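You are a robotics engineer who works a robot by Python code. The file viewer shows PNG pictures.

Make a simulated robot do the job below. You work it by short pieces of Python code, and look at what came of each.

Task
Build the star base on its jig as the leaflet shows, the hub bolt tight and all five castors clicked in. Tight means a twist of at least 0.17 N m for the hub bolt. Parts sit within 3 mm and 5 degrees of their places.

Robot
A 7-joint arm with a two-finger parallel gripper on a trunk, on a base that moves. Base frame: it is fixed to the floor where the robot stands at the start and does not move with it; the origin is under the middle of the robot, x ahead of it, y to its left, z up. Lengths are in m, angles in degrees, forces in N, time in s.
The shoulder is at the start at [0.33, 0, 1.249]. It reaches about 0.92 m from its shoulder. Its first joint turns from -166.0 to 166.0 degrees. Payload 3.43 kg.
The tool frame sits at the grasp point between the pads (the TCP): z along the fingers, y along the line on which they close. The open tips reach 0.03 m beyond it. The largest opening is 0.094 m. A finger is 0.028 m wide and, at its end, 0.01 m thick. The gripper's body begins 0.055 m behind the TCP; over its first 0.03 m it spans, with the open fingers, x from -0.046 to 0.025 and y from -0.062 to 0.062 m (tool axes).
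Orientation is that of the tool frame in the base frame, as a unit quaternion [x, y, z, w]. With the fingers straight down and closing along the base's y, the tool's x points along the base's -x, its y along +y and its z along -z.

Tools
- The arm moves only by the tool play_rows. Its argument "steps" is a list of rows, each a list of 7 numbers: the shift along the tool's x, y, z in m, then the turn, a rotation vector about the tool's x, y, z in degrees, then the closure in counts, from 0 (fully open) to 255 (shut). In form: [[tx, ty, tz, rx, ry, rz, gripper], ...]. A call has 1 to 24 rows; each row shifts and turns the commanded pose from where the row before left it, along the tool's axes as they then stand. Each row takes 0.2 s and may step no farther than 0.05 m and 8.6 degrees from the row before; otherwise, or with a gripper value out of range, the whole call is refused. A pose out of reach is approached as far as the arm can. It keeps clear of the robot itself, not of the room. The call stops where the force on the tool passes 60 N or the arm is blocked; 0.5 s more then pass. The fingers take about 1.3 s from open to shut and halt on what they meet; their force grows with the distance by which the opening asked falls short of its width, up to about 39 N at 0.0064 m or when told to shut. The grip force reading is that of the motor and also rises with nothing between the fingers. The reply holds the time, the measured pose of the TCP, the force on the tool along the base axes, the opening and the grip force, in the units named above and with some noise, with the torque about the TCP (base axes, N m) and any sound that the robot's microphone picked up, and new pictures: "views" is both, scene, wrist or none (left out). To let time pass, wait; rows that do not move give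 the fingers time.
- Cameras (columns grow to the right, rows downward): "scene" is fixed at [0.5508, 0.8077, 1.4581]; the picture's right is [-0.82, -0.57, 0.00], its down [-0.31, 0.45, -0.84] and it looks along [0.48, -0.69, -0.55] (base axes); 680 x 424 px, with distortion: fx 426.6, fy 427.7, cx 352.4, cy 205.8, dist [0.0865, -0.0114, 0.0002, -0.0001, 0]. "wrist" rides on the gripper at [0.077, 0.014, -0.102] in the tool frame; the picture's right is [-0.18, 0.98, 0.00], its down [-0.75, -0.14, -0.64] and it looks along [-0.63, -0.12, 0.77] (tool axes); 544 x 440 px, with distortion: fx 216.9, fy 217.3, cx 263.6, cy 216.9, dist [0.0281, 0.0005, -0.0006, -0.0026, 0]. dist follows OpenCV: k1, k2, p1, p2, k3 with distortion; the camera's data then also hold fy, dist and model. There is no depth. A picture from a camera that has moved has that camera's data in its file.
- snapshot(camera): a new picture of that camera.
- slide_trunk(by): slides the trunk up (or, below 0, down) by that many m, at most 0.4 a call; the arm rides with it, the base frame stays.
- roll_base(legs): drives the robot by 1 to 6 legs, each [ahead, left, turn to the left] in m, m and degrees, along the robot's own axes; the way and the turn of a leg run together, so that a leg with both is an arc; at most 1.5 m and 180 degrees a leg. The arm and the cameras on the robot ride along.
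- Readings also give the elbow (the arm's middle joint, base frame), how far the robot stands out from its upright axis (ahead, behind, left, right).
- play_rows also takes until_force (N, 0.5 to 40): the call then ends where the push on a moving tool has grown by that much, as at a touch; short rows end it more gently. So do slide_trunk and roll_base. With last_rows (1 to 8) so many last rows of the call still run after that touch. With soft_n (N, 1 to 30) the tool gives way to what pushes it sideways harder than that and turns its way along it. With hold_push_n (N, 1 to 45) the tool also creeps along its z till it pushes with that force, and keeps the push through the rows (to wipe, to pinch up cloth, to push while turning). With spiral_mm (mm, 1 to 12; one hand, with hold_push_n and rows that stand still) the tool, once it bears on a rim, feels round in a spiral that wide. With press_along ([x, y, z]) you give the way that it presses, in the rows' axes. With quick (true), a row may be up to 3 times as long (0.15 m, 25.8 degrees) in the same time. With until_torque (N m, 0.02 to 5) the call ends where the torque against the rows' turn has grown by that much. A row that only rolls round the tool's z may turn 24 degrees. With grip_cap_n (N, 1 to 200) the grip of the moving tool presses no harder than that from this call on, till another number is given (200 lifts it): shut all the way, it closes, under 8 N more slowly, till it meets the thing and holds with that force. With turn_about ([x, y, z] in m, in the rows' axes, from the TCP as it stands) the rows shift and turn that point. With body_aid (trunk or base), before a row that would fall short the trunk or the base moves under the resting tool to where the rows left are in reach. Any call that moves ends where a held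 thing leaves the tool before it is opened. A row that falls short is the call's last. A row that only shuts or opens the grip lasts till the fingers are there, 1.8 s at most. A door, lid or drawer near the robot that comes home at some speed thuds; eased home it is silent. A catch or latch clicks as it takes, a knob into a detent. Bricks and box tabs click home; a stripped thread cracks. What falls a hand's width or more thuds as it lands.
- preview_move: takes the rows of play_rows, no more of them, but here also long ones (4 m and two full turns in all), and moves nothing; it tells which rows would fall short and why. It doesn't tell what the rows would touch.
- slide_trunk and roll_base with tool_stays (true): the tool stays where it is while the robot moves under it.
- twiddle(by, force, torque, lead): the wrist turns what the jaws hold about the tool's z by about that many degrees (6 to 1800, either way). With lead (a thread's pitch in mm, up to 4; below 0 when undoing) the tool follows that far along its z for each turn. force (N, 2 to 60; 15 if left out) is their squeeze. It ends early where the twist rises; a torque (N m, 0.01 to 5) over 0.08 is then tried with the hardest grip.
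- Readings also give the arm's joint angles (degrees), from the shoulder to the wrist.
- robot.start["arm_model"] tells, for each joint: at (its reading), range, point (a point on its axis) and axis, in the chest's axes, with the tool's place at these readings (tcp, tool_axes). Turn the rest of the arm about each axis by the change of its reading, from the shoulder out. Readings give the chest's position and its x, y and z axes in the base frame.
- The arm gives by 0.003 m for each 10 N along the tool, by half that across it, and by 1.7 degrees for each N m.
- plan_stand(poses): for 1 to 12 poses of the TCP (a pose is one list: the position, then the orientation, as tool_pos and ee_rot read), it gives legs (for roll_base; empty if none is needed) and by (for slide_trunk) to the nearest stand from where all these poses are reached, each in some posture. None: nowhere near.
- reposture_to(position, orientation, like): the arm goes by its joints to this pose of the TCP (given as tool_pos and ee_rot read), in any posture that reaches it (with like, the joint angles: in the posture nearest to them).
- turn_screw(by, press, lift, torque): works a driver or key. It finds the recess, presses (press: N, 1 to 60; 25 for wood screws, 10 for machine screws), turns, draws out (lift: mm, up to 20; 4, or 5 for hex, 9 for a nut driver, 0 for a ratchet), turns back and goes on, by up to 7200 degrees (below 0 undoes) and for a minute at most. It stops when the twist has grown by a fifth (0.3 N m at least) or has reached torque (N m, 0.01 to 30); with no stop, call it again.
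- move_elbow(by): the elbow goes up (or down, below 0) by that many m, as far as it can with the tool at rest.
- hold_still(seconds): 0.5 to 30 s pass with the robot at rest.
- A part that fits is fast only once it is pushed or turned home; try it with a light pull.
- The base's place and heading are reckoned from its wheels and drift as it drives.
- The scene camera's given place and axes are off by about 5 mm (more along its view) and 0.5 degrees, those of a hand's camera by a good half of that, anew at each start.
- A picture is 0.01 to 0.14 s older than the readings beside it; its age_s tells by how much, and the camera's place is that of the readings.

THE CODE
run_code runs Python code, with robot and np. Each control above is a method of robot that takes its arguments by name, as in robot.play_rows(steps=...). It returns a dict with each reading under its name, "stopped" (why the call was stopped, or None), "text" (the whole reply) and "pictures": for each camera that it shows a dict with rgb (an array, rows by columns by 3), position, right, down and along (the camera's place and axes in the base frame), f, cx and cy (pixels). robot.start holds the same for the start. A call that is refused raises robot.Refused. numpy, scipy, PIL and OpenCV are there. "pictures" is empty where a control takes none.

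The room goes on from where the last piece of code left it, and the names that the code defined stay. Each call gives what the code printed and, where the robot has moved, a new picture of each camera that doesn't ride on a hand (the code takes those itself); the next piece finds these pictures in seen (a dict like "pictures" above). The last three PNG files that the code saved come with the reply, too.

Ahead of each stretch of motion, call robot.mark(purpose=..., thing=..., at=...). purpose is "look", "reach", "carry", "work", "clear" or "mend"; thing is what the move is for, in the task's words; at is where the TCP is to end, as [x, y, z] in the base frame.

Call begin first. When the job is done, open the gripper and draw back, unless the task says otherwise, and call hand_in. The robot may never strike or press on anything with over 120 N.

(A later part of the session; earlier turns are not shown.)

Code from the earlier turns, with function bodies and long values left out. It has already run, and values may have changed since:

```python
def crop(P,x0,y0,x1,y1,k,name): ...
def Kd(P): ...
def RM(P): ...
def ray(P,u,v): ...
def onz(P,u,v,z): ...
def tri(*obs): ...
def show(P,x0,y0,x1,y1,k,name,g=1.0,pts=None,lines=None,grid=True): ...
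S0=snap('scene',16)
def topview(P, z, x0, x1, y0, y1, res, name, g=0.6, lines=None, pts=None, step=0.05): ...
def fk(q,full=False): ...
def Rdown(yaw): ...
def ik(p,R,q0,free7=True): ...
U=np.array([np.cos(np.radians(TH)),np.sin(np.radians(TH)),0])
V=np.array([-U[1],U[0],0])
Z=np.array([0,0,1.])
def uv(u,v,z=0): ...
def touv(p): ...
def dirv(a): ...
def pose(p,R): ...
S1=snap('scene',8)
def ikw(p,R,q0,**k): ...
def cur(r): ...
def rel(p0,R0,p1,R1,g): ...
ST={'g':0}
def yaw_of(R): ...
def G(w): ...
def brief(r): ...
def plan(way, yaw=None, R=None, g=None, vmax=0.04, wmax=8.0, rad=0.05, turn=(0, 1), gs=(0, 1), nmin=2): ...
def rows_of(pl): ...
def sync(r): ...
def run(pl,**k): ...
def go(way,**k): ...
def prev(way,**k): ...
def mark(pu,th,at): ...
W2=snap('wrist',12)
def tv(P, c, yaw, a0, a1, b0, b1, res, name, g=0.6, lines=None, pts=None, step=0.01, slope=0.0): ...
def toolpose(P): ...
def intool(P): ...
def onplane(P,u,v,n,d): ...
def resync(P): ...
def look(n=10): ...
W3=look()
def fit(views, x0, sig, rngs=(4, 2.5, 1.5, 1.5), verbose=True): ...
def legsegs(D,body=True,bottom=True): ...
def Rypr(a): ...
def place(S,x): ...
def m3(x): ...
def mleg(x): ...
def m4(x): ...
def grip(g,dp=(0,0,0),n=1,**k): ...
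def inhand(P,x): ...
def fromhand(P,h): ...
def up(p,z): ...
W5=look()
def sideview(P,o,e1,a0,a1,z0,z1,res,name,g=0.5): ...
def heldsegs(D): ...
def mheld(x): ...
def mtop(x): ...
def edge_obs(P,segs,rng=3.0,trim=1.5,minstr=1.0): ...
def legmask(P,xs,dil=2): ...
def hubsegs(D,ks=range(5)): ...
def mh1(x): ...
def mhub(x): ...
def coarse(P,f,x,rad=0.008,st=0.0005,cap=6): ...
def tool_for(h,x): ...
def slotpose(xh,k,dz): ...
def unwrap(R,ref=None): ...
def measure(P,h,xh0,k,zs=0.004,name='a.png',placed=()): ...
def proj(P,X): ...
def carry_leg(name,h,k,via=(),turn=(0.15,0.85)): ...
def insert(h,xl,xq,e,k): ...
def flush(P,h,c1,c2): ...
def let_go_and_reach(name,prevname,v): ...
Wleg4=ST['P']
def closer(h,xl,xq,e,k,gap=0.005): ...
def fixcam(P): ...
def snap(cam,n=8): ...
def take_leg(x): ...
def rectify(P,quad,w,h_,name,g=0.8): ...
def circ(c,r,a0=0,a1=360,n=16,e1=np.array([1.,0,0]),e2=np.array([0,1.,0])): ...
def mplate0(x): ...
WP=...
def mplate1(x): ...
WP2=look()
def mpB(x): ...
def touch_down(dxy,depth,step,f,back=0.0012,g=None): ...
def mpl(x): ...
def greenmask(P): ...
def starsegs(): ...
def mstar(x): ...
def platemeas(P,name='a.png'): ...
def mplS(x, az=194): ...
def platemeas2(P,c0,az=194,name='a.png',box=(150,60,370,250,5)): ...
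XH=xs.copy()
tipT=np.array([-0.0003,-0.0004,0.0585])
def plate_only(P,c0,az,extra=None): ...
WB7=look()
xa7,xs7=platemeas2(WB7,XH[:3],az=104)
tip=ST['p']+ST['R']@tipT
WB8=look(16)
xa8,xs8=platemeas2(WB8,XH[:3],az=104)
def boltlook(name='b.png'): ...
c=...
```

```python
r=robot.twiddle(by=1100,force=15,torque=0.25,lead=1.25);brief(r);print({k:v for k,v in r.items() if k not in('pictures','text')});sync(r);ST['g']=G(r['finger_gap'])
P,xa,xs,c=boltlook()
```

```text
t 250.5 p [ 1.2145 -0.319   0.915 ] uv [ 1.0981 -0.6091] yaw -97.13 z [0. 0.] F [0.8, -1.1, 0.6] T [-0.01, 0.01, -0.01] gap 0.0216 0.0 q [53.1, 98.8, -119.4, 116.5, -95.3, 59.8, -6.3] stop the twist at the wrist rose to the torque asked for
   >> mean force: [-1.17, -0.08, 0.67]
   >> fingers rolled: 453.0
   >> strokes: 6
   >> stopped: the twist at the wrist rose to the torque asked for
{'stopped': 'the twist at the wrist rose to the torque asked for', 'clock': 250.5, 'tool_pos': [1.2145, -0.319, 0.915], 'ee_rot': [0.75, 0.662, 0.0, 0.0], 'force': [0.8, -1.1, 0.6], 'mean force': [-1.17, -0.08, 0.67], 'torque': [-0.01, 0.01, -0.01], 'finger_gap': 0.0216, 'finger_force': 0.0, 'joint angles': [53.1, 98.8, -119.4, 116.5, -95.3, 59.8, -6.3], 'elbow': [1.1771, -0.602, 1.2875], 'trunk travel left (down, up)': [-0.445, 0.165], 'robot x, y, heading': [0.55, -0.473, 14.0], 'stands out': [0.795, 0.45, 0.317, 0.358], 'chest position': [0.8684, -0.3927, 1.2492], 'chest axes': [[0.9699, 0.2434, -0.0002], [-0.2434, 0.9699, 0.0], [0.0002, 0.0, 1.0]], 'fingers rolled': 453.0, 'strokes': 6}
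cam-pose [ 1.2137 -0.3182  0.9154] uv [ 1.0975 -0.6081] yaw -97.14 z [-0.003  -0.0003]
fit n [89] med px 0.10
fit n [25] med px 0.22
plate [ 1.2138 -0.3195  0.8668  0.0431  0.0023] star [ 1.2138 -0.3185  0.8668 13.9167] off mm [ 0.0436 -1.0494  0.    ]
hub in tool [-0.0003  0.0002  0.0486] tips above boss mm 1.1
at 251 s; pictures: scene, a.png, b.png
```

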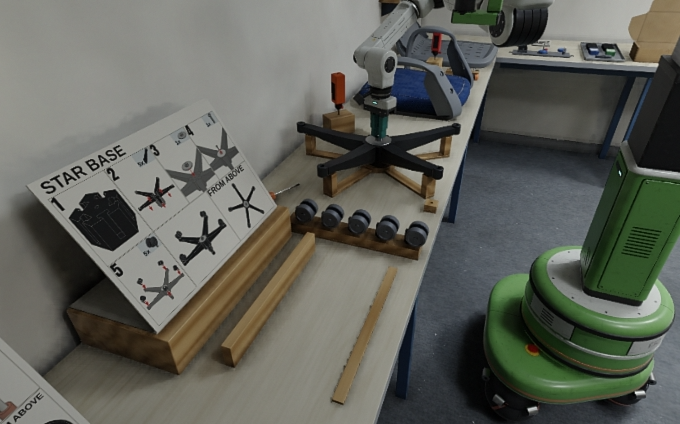

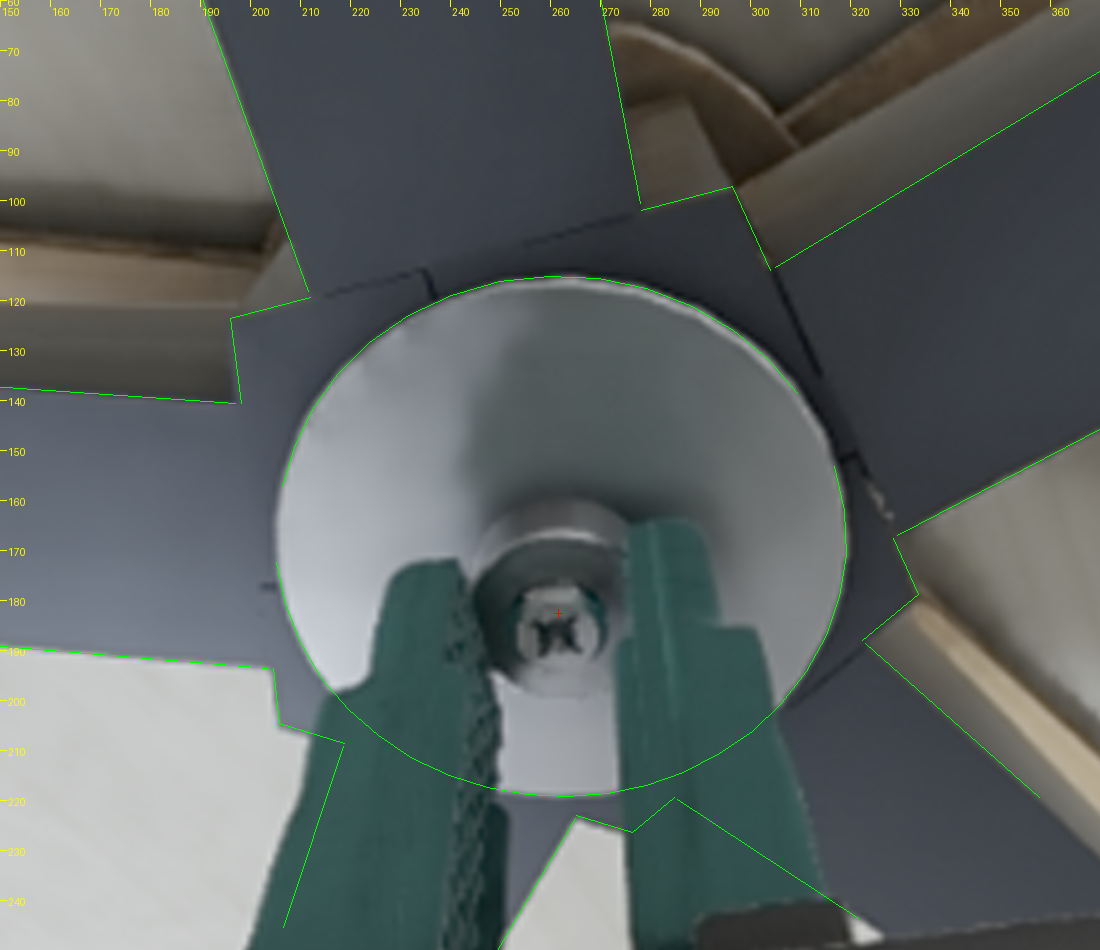

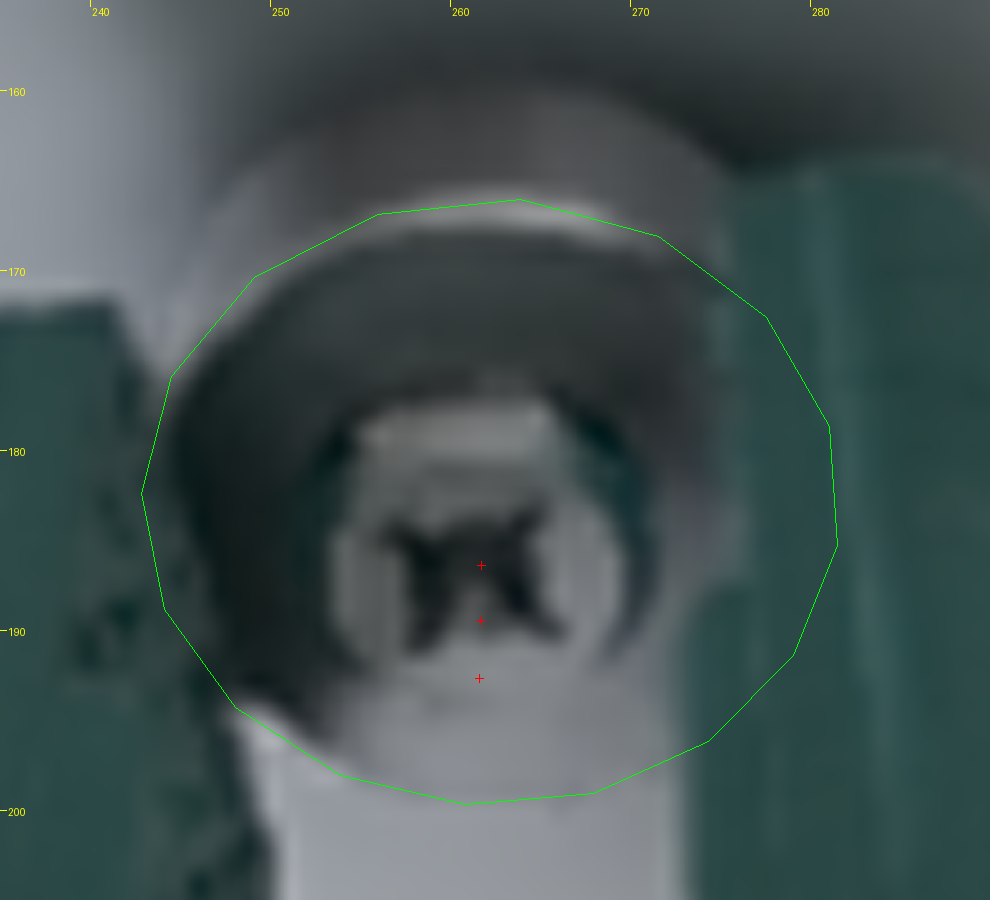

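```python
Pb0=P
r=grip(255)
r=robot.play_rows(steps=[[0,0,0,0,0,1.0,255]]*8,until_torque=0.27);brief(r);sync(r)
for i in range(3):
    r=robot.hold_still(seconds=0.5);print(r['torque'],r['mean force'])
```

```text
t 251.1 p [ 1.2142 -0.3189  0.9151] uv [ 1.0978 -0.6089] yaw -96.97 z [-0.0028  0.0002] F [-2.3, 0.1, -0.2] T [-0.03, 0.01, 0.0] gap 0.0127 39.3 q [53.1, 98.8, -119.4, 116.5, -95.2, 59.8, -6.3] stop None
   >> mean force: [-0.65, -0.05, -0.13]
   >> joints allow a turn about the tool's z of: [180.0, -160.0]
   err mm [ 0.4667 -0.7273 -0.2973]
t 253.6 p [ 1.2141 -0.3191  0.9152] uv [ 1.0977 -0.6091] yaw -105.11 z [ 0.0012 -0.0016] F [3.5, -2.6, -0.2] T [-0.09, 0.08, 0.07] gap 0.0127 39.1 q [53.1, 98.6, -119.1, 116.6, -95.5, 60.3, 1.9] stop None
   >> joints allow a turn about the tool's z of: [170.0, -170.0]
[-0.05, 0.05, 0.07] [1.98, -2.4, -0.26]
[-0.07, -0.06, -0.02] [2.33, -2.17, 0.3]
[-0.07, -0.05, 0.01] [2.13, -2.54, 0.01]
at 255 s; pictures: scene
```

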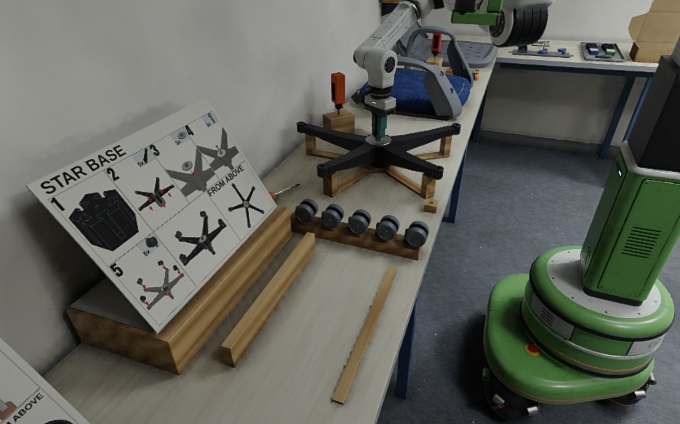

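```python
Pb1=look(24)
def headview(P,name,g=0.6):
    p,R=toolpose(P);c=onplane(P,261.4,187,[0,0,1],p[2]-0.0298)
    tv(P,c,0,-0.012,0.012,-0.012,0.012,0.00004,name,g,step=0.005)
headview(Pb0,'a.png');headview(Pb1,'b.png',0.5)
show(Pb1,235,155,290,205,18,'c.png',0.5)
```

```text
cam-pose [ 1.2145 -0.3177  0.9148] uv [ 1.0984 -0.6079] yaw -105.17 z [-0.0025 -0.0043]
at 255 s; pictures: a.png, b.png, c.png
```

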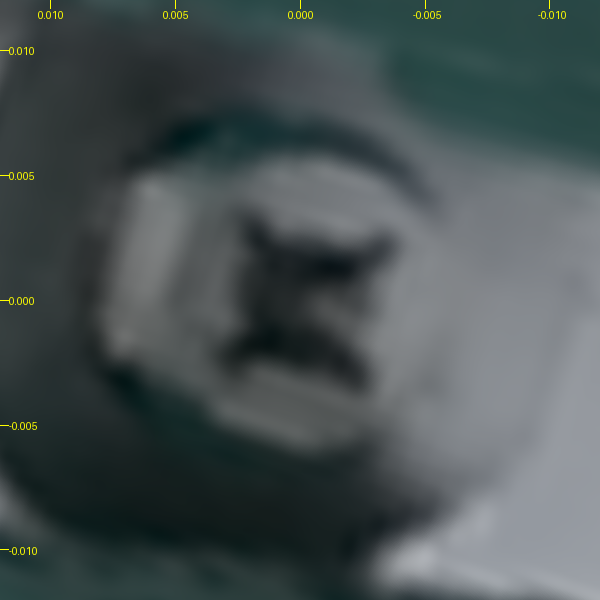

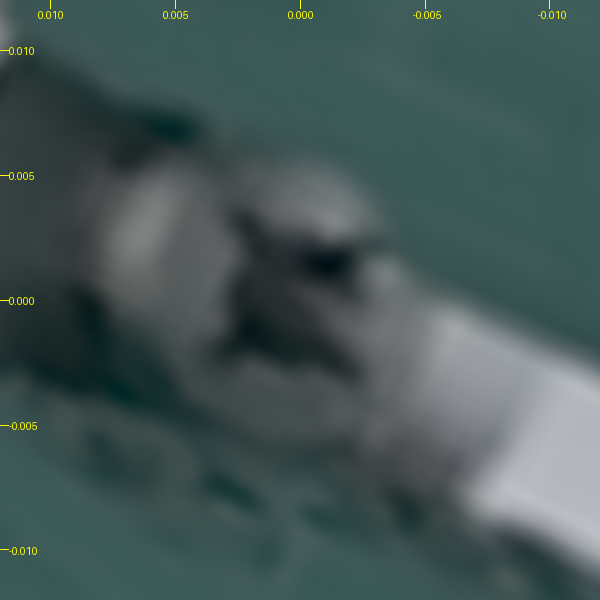

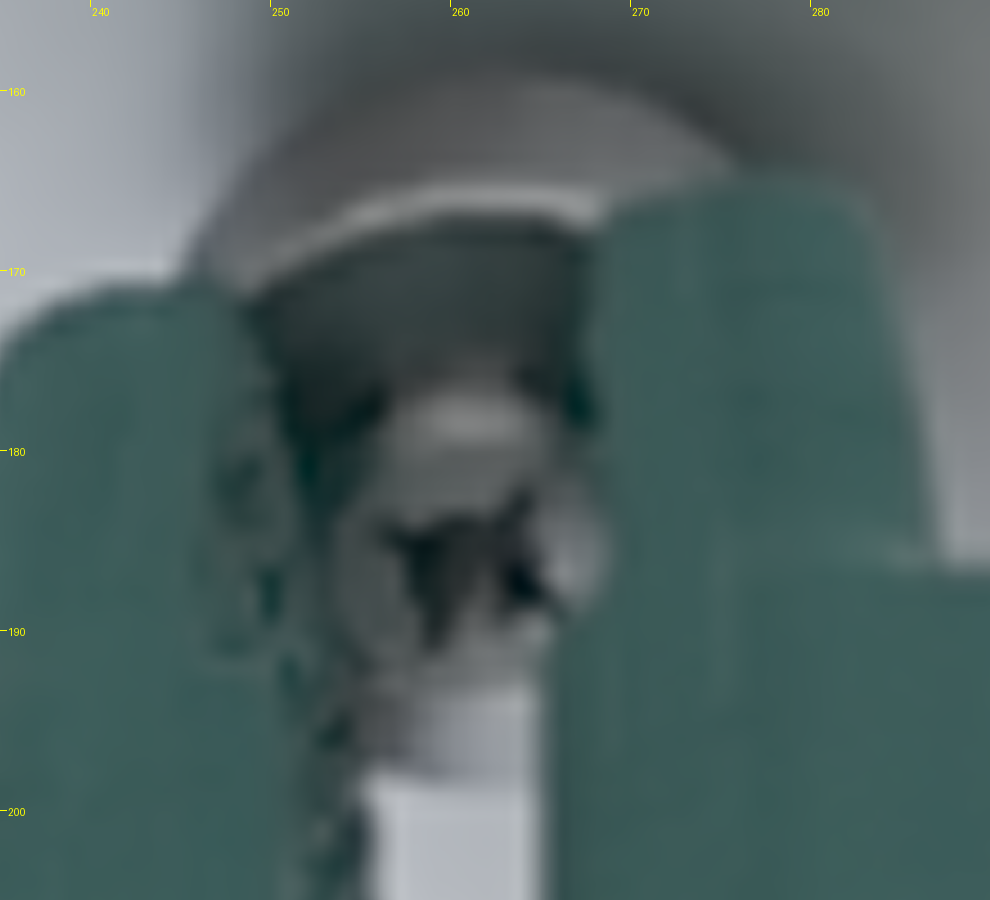

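```python
r=robot.play_rows(steps=[[0,0,0,0,0,4.0,255]]*8,until_torque=0.25);brief(r);sync(r)
r=grip(G(0.034))
Pb2=look(24);headview(Pb0,'a.png');headview(Pb2,'b.png')
xa,xs=platemeas2(Pb2,XH[:3],az=ST['yaw']+180,name='c.png')
```

```text
t 257.3 p [ 1.2145 -0.3185  0.9152] uv [ 1.0982 -0.6086] yaw -136.82 z [-0.0033  0.003 ] F [-1.2, 0.2, 1.2] T [-0.01, 0.02, 0.21] gap 0.0127 38.8 q [53.9, 97.3, -118.0, 116.5, -96.0, 61.7, 33.1] stop None
   >> joints allow a turn about the tool's z of: [140.0, -200.0]
t 258.0 p [ 1.2148 -0.3187  0.9148] uv [ 1.0984 -0.6089] yaw -137.44 z [-0.0033  0.003 ] F [0.7, -0.3, -1.1] T [0.01, 0.01, 0.03] gap 0.0343 0.1 q [53.9, 97.2, -118.0, 116.4, -96.0, 61.7, 33.6] stop None
   >> mean force: [-0.05, 0.13, 0.52]
   >> joints allow a turn about the tool's z of: [140.0, -200.0]
   err mm [ 0.3 -0.2 -0.4]
cam-pose [ 1.214  -0.3172  0.9142] uv [ 1.0981 -0.6072] yaw -137.40 z [-0.0059  0.0038]
fit n [87] med px 0.10
fit n [23] med px 0.07
plate [ 1.2129 -0.3182  0.8656  0.0429  0.003 ] star [ 1.2129 -0.3176  0.8656 13.9833] off mm [-0.0465 -0.571   0.    ]
at 258 s; pictures: scene, a.png, b.png, c.png
```

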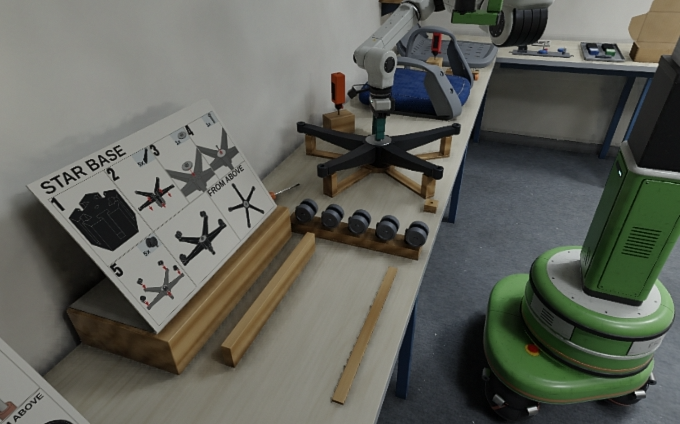

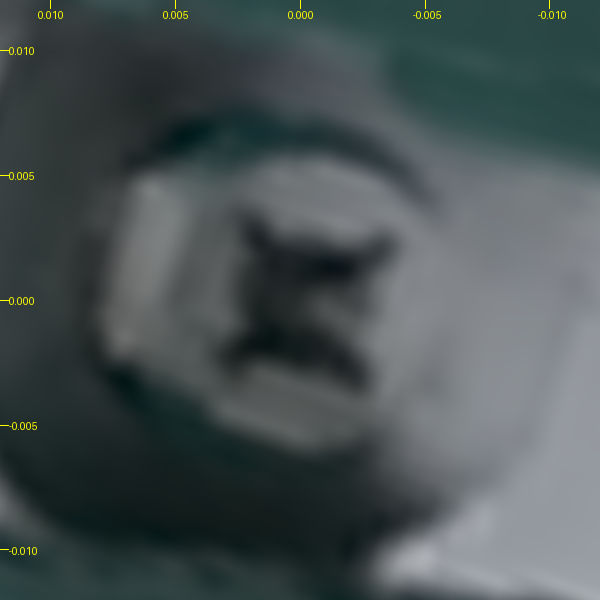

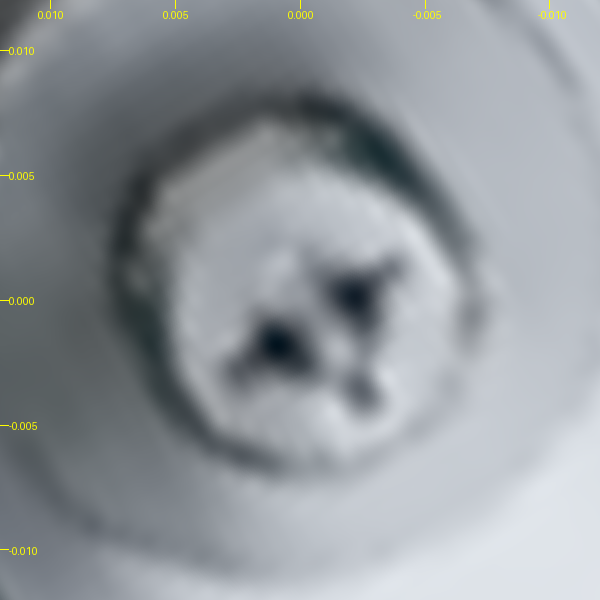

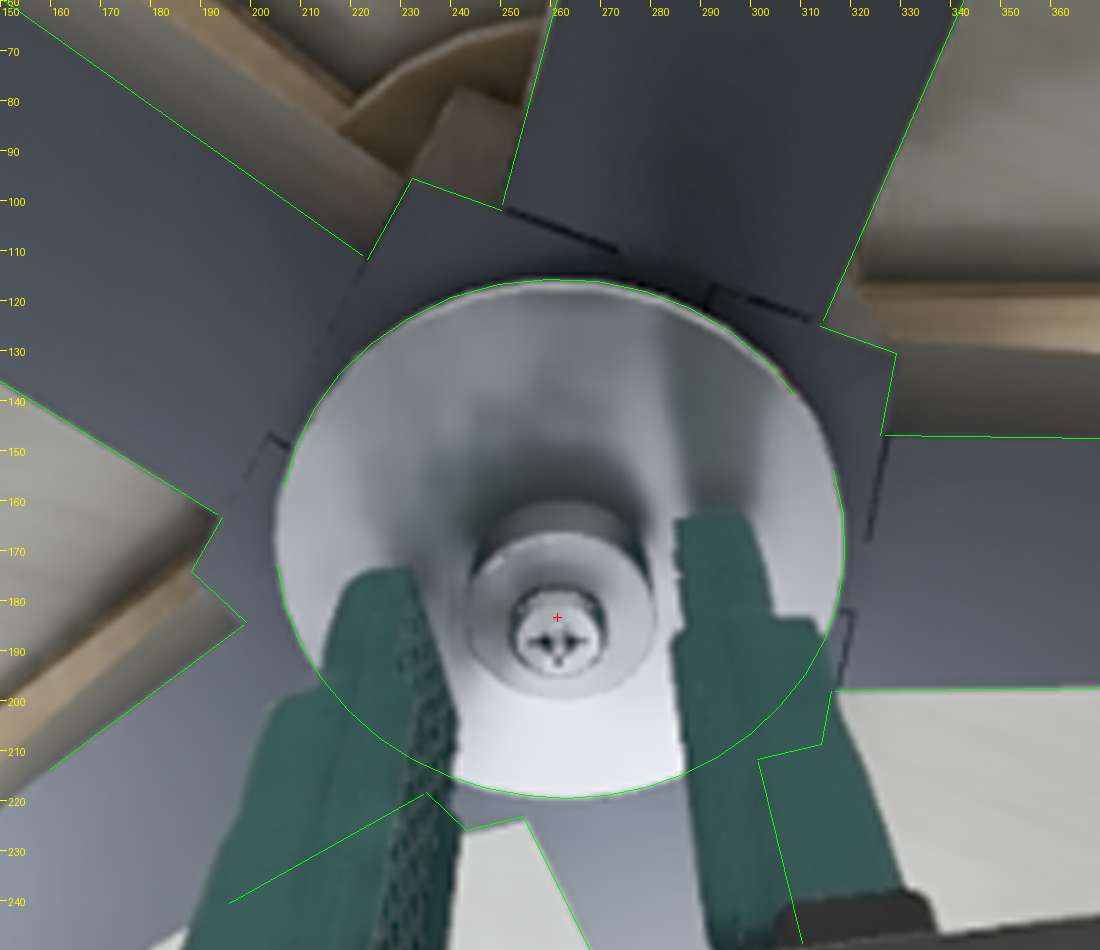

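```python
top=onz(WP2,81.8,182,0.8194)
show(WP2,60,150,115,200,18,'a.png',0.8,lines=np.r_[circ(top,0.0058),circ(top-Z*0.002,0.007),circ(top-Z*0.005,0.007)])
hc=xs[:3]+Z*0.0129
show(Pb2,238,160,288,203,20,'b.png',1.0,lines=np.r_[circ(hc+Z*0.005,0.0058),circ(hc,0.007,ST['yaw']+110,ST['yaw']+250),circ(xa[:3]+Z*0.0129,0.014)])
print('driver pics none'); show(WP,350,0,500,250,4,'c.png',0.6)
```

```text
driver pics none
at 258 s; pictures: a.png, b.png, c.png
```

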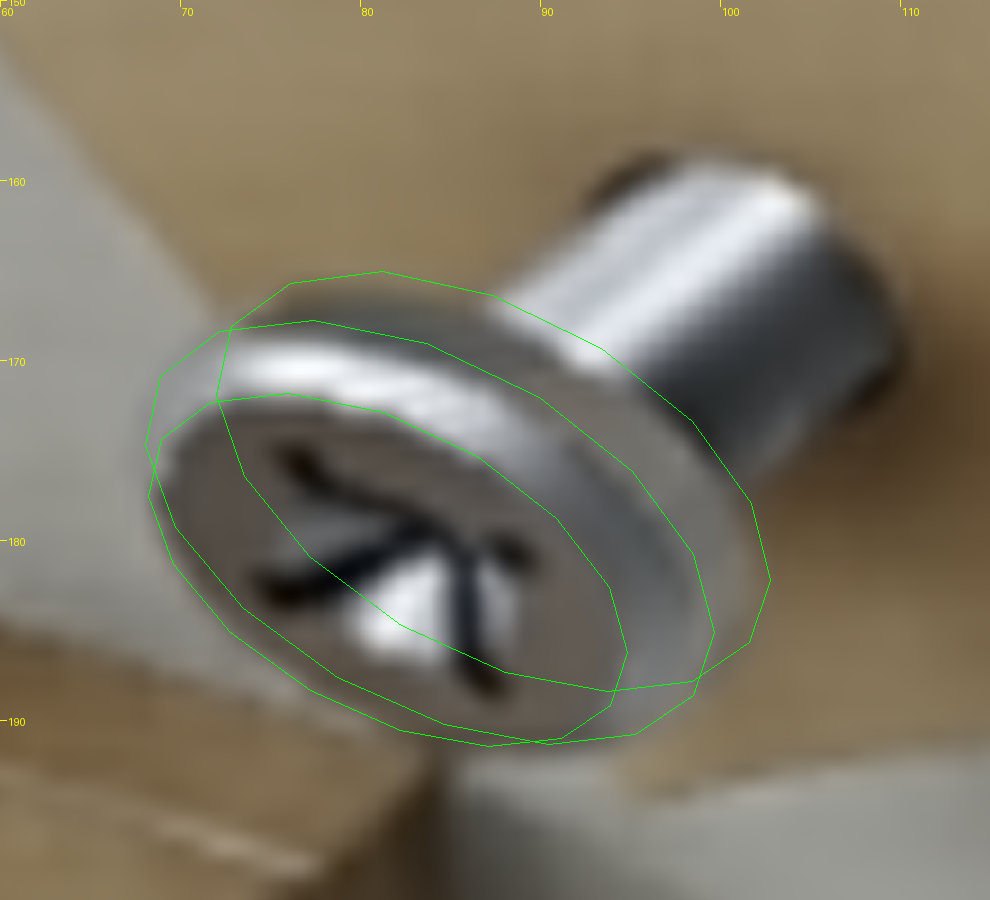

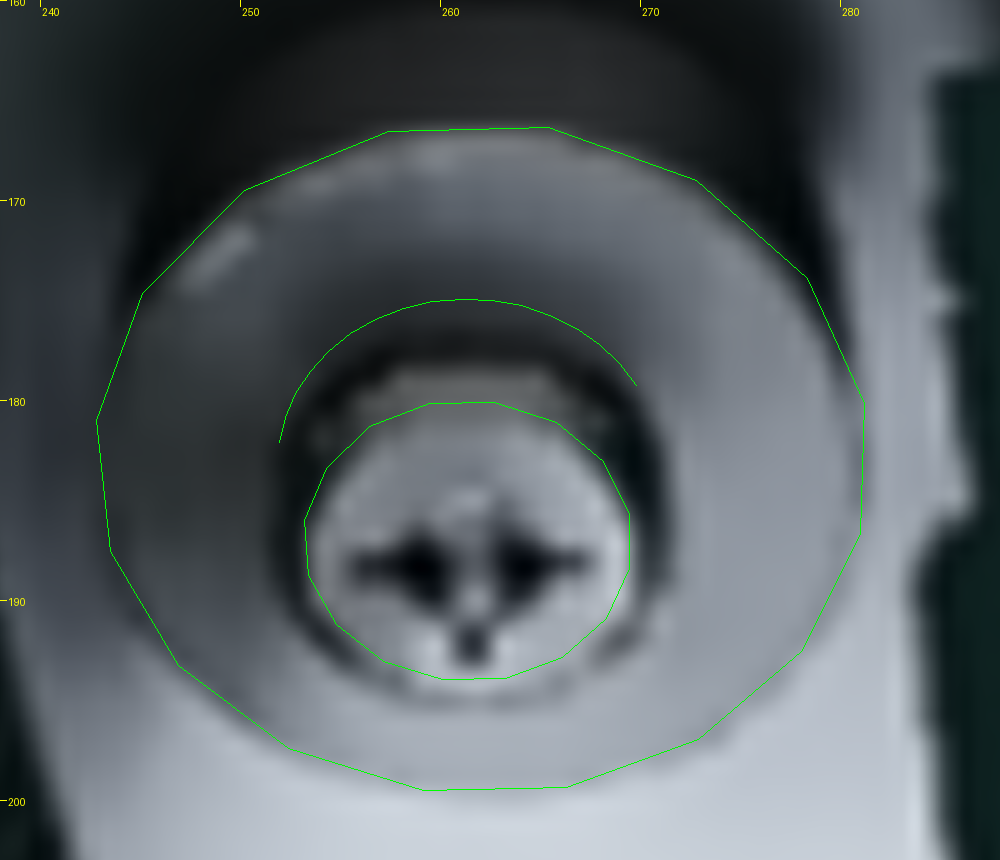

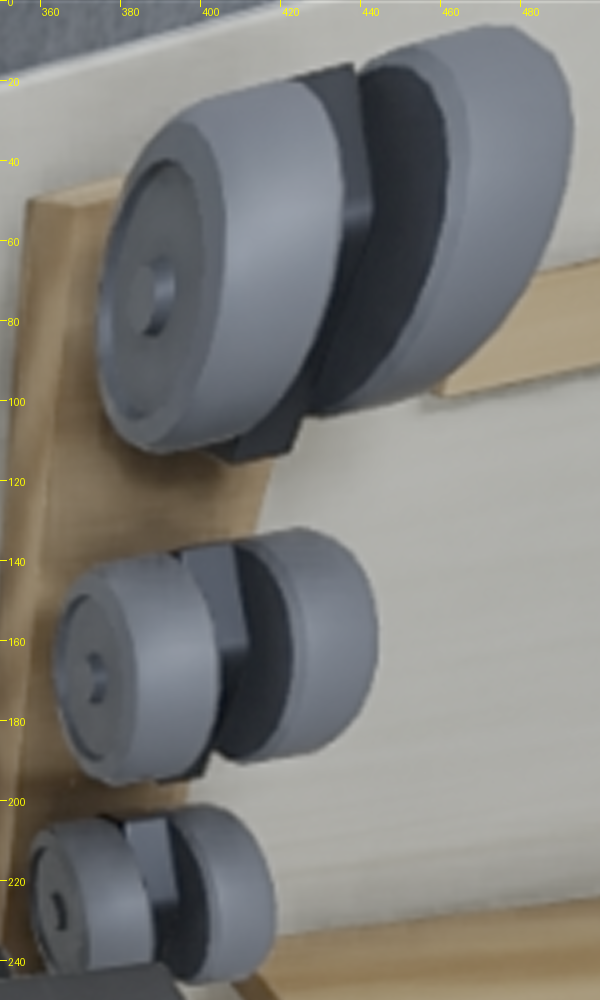

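```python
XH=np.array([1.2135,-0.3182,0.8663,13.95])
Xa,e_=tri((W5,188.9,139.1),(W3,122,226));print('c2 +v cap',touv(Xa),e_)
for px in[(385.5,74.5),(372.5,169.5),(364,228)]: print('-v cap',touv(onz(WP,*px,Xa[2])))
print('rack',[touv(tri((WP,*a),(S0,*b))[0]) for a,b in[((367,52),(422,243))]],touv(onz(WP,357,50,0.778)),touv(tri((W3,46,36),(W5,159,33))[0]),touv(onz(W3,87,36.5,0.778)))
# leaflet corners
print('leaflet low',touv(tri((S0,157,333.5),(W2,505.5,243))[0]))
for u_ in(1.36,1.38,1.40,1.42):
    print(u_,touv(onplane(S0,25.5,185,U,u_)),touv(onplane(S0,205,98,U,u_)))
print('low right',touv(onz(S0,276.5,205.5,0.86)))
a=touv(onz(S1,482,141,0));b=touv(onz(S1,665,163,0));print('far wall',a,b)
print('corner',touv(onplane(S0,421.5,18,V,a[1])))
print('table back edge scene',touv(onz(S0,262,178,0.78)),touv(onz(S0,300,147,0.78)),touv(onz(S0,50,368,0.78)),touv(onz(S0,356,93,0.78)))
print('armrest',touv(onz(S0,380,113,0.78)),touv(onz(S0,452,119,0.78)))
show(S0,330,0,520,110,6,'a.png',0.8);show(Wleg4,400,220,544,440,4.5,'b.png',0.7);show(W3,0,170,170,290,6.5,'c.png',0.6)
```

```text
c2 +v cap [ 0.944  -0.161   0.8384] [0.6, 0.6]
-v cap [ 0.8715 -0.2036  0.8384]
-v cap [ 0.9455 -0.2027  0.8384]
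-v cap [ 1.02   -0.2029  0.8384]
rack [array([ 0.8615, -0.2036,  0.8001])] [ 0.8607 -0.2043  0.778 ] [ 0.8585 -0.1633  0.7987] [ 0.859  -0.1574  0.778 ]
leaflet low [1.2188 0.2886 0.8732]
1.36 [1.36   0.2933 1.1369] [ 1.36   -0.1139  1.1361]
1.38 [1.38   0.282  1.1267] [ 1.38   -0.1382  1.1258]
1.4 [1.4    0.2707 1.1164] [ 1.4    -0.1625  1.1156]
1.42 [1.42   0.2595 1.1062] [ 1.42   -0.1867  1.1053]
low right [ 1.2344 -0.1503  0.86  ]
far wall [ 0.8572 -2.7171  0.    ] [-0.3746 -2.7414  0.    ]
corner [ 1.4352 -2.7171  0.8773]
table back edge scene [ 1.4238 -0.3849  0.78  ] [ 1.4117 -0.6369  0.78  ] [1.4177 0.353  0.78  ] [ 1.4237 -1.2784  0.78  ]
armrest [ 1.2362 -1.0658  0.78  ] [ 0.932  -1.1004  0.78  ]
at 258 s; pictures: a.png, b.png, c.png
```

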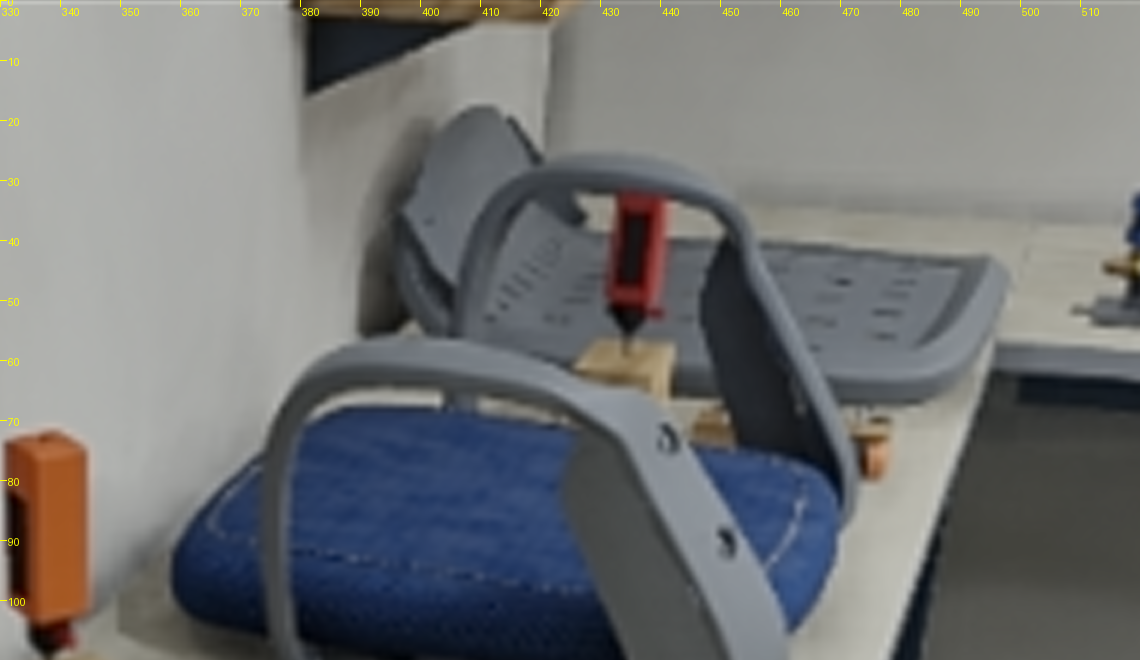

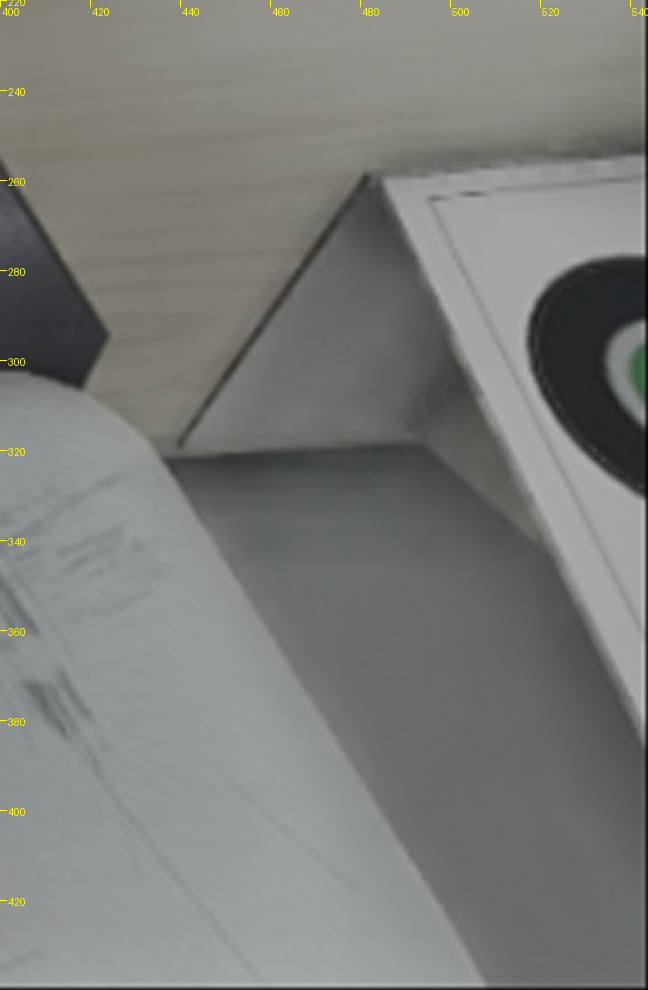

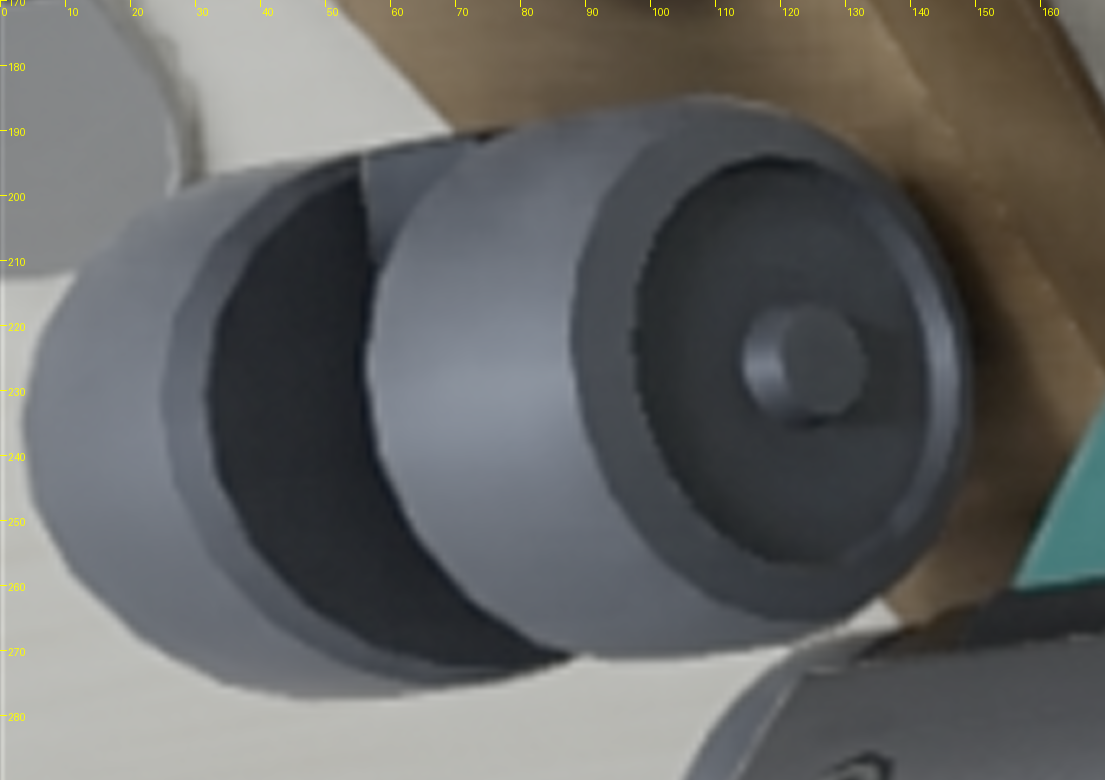

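```python
CD=dict(R=0.025,r1=0.018,w1=0.022,w2=0.020,w3=0.007,r4=0.022,w4=0.0055);ck=list(CD)
def castsegs(D,cam,n=28):
    # castor frame: origin on the axle's middle, x toward the stem, y along the axle, z up; cam in that frame
    R=D['R'];S=[];ex,ez=np.array([1.,0,0]),np.array([0,0,1.])
    for s in(1,-1):
        for rr,w in((D['r1'],D['w1']),(R,D['w2']),(R,D['w3']),(D['r4'],D['w4'])): S.append(circ([0,s*w,0],rr,n=n,e1=ex,e2=ez))
        d=np.hypot(cam[0],cam[2]);a=np.arctan2(cam[2],cam[0])
        for t in(1,-1):
            b=a+t*np.arccos(R/d);q=np.array([R*np.cos(b),0,R*np.sin(b)]);S.append([[q+[0,s*D['w3'],0],q+[0,s*D['w2'],0]]])
    return np.concatenate(S)
def castvis(D,S,cam):
    m=S.mean(1);d=cam-m;d/=np.linalg.norm(d,axis=1)[:,None];t=np.arange(0.0015,0.08,0.0007)
    Q=m[:,None]+d[:,None]*t[None,:,None];rr=np.hypot(Q[...,0],Q[...,2]);y=np.abs(Q[...,1])
    prof=np.interp(y,[D['w4'],D['w3'],D['w2'],D['w1']],[D['r4'],D['R'],D['R'],D['r1']],left=0,right=0)
    body=(y<0.006)&(Q[...,2]<0.004)&(np.abs(Q[...,0])<0.028)&(Q[...,2]>-0.03)
    return ~((rr<prof-0.0002)|body).any(1)
def castmodel(P,x0,D0=None,withD=False):
    D0=CD if D0 is None else D0
    camf=lambda x:Rypr(x[3:6]).T@(P['position']-x[:3])
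    vis=castvis(D0,castsegs(D0,camf(x0)),camf(x0))
    def f(x,D=None): return place(castsegs(D0 if D is None else D,camf(x))[vis],x[:6])
    return f
views=[(W3,uv(0.944,-0.182,0.839)),(WP,uv(0.9455,-0.182,0.839)),(WP,uv(0.8715,-0.1825,0.839)),(W5,uv(0.944,-0.182,0.839))]
xs_=[]
for P_,c in views:
    x0=np.r_[c,14,0,0];f=castmodel(P_,x0);xs_.append(fit([(P_,f)],coarse(P_,f,x0,rad=0.003),[.003,.003,.001,3,1e-3,1],rngs=(3,2,1.5)));print(touv(xs_[-1][:3]),xs_[-1][3:])
for it in range(2):
    fs=[castmodel(P_,x_) for (P_,_),x_ in zip(views,xs_)]
    vs=[(views[i][0],(lambda x,i=i:fs[i](x[7+6*i:13+6*i],dict(zip(ck,x[:7]))))) for i in range(4)]
    xx=fit(vs,np.r_[[CD[k] for k in ck],np.concatenate(xs_)],[.0015]*7+[.002,.002,.0005,2,1e-3,1]*4,rngs=(3,2,1.5))
    CD=dict(zip(ck,xx[:7]));xs_=list(xx[7:].reshape(4,6));print(xx[:7])
for x_ in xs_:print(touv(x_[:3]),x_[3:])
show(W3,0,170,170,290,6.5,'a.png',0.6,lines=vs[0][1](xx));show(WP,350,0,500,210,5,'b.png',0.6,lines=np.r_[vs[1][1](xx),vs[2][1](xx)])
```

```text
fit n [84] med px 0.39
[ 0.9441 -0.1821  0.8378] [14.0526  0.      0.44  ]
fit n [53] med px 0.23
[ 0.9456 -0.1813  0.8386] [14.8263 -0.     -0.0037]
fit n [95] med px 0.26
[ 0.872  -0.1808  0.8378] [13.9219  0.     -0.8168]
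fit n [45] med px 0.41
[ 0.9434 -0.1791  0.8435] [12.7392 -0.     -0.6126]
fit n [98, 65, 95, 53] med px 0.32
[0.0246 0.0192 0.0226 0.021  0.0066 0.0243 0.0066]
fit n [114, 69, 114, 55] med px 0.28
[0.0244 0.0192 0.0226 0.0213 0.0066 0.0244 0.0066]
[ 0.9446 -0.183   0.8373] [14.1496  0.     -0.7276]
[ 0.9443 -0.1819  0.8406] [15.1911 -0.      1.4398]
[ 0.8716 -0.1811  0.8398] [14.5146 -0.      1.1576]
[ 0.9441 -0.1804  0.8414] [13.0996 -0.     -1.6604]
at 258 s; pictures: a.png, b.png
```

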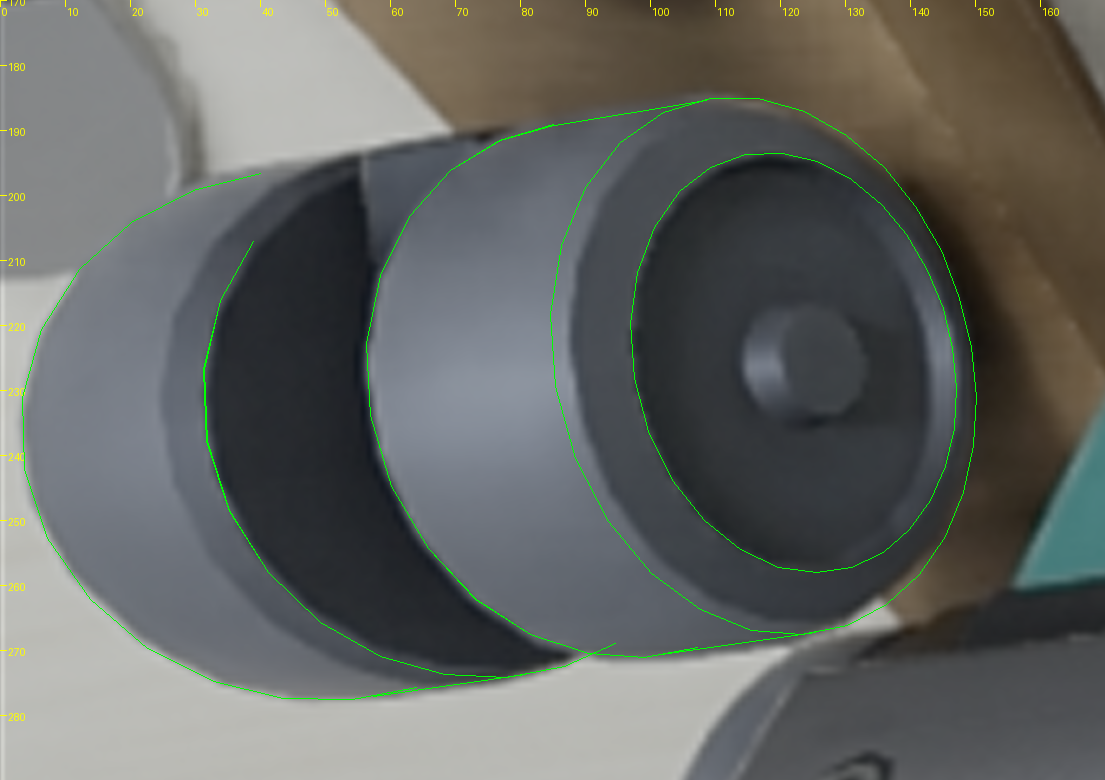

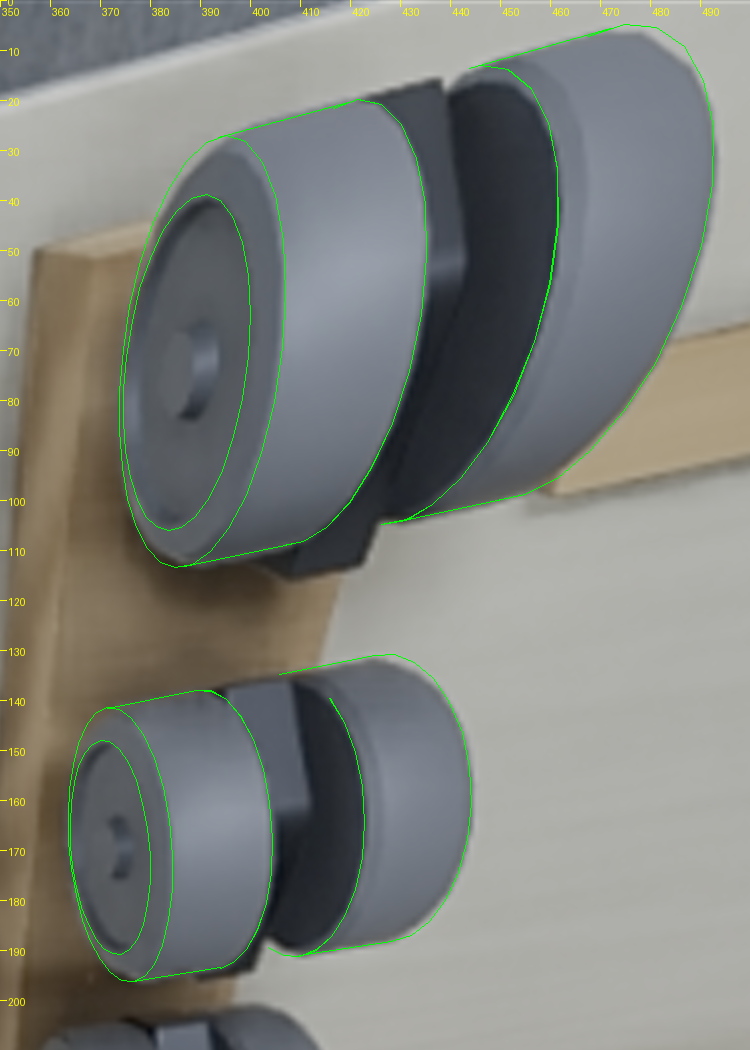

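```python
CD=dict(R=0.025,r1=0.0188,r2=0.0234,w1=0.0225,w2=0.020,w3=0.0085,w4=0.006);ck=list(CD)
def castsegs(D,cam,n=28):
    R=D['R'];S=[];ex,ez=np.array([1.,0,0]),np.array([0,0,1.])
    for s in(1,-1):
        for rr,w in((D['r1'],D['w1']),(D['r2'],D['w1']),(R,D['w2']),(R,D['w3']),(D['r2'],D['w4'])): S.append(circ([0,s*w,0],rr,n=n,e1=ex,e2=ez))
        d=np.hypot(cam[0],cam[2]);a=np.arctan2(cam[2],cam[0])
        for t in(1,-1):
            b=a+t*np.arccos(R/d);q=np.array([R*np.cos(b),0,R*np.sin(b)]);S.append([[q+[0,s*D['w3'],0],q+[0,s*D['w2'],0]]])
    return np.concatenate(S)
def castvis(D,S,cam):
    m=S.mean(1);d=cam-m;d/=np.linalg.norm(d,axis=1)[:,None]
    def hit(t):
        Q=m[:,None]+d[:,None]*t[None,:,None];rr=np.hypot(Q[...,0],Q[...,2]);y=np.abs(Q[...,1])
        prof=np.interp(y,[D['w4'],D['w3'],D['w2'],D['w1']],[D['r2'],D['R'],D['R'],D['r2']],left=0,right=0)
        return (rr<prof-0.0002).any(1),((y<0.0055)&(Q[...,2]<0.006)&(np.abs(Q[...,0])<0.028)&(Q[...,2]>-0.03)).any(1)
    a,b=hit(np.arange(0.0015,0.08,0.0007));back,_=hit(-np.arange(0.001,0.006,0.0007))
    y=np.abs(m[:,1]);smooth=(np.abs(y-D['w2'])<1e-6)|(np.abs(y-D['w3'])<1e-6)
    return ~(a|b|(smooth&back))
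for it in range(2):
    fs=[castmodel(P_,x_) for (P_,_),x_ in zip(views,xs_)]
    vs=[(views[i][0],(lambda x,i=i:fs[i](x[7+6*i:13+6*i],dict(zip(ck,x[:7]))))) for i in range(4)]
    xx=fit(vs,np.r_[[CD[k] for k in ck],np.concatenate(xs_)],[.0003]*7+[.002,.002,.001,2,1e-3,1]*4,rngs=(2.5,2,1.5))
    CD=dict(zip(ck,xx[:7]));xs_=list(xx[7:].reshape(4,6));print(xx[:7])
for x_ in xs_:print(touv(x_[:3]),x_[3:])
show(W3,0,170,170,290,6.5,'c.png',0.6,lines=vs[0][1](xx))
xc=np.r_[uv(0.872,-0.1815,0.839),14,0,0];gp=xc[:3]+0.013*dirv(14)+Z*0.035
mark('reach','first castor',gp)
way=[up(ST['p'],0.975),up(gp,0.975),up(gp,0.915)];kw=dict(yaw=-166,g=G(0.066),gs=(0.1,1),rad=0.045,vmax=0.04,turn=(0.1,0.85))
if prev(way+[gp],**kw):
    r=go(way,**kw);WC=look();f=castmodel(WC,xc);Q=greenmask(WC)
    xc=fit([(Q,f)],coarse(Q,f,xc,rad=0.006),[.003,.003,.002,3,1e-3,1],rngs=(3,2,1.5));print(touv(xc[:3]),xc[3:])
    show(WC,180,80,340,240,6.5,'a.png',0.6,lines=f(xc));show(WC,0,0,544,440,2,'b.png',0.6)
```

```text
fit n [109, 47, 88, 35] med px 0.20
[0.0246 0.0183 0.023  0.0222 0.0192 0.0081 0.0068]
fit n [106, 48, 89, 34] med px 0.16
[0.0246 0.0182 0.023  0.0222 0.0191 0.008  0.0069]
[ 0.9431 -0.1812  0.839 ] [14.1055  0.     -0.0031]
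[ 0.945  -0.1812  0.8399] [13.913  -0.     -0.1603]
[ 0.8716 -0.1805  0.8396] [14.0018 -0.      0.0583]
[ 0.9451 -0.1825  0.8377] [14.0203 -0.     -0.3366]
18 every row is in reach
t 262.0 p [0.9007 0.0411 0.9139] uv [ 0.8829 -0.1826] yaw -165.86 z [ 0.0087 -0.005 ] F [0.2, 0.5, 1.0] T [0.02, -0.05, 0.0] gap 0.0654 0.0 q [-21.2, 87.1, -107.9, 100.9, -96.7, 73.4, 123.5] stop None
   >> joints allow a turn about the tool's z of: [50.0, -290.0]
   err mm [-1.7259 -1.5518 -1.1   ]
cam-pose [0.9005 0.041  0.9133] uv [ 0.8828 -0.1827] yaw -165.90 z [ 0.0067 -0.0015]
fit n [32] med px 0.18
[ 0.8724 -0.1817  0.8416] [14.0316 -0.      0.8932]
at 262 s; pictures: scene, c.png, a.png, b.png
```

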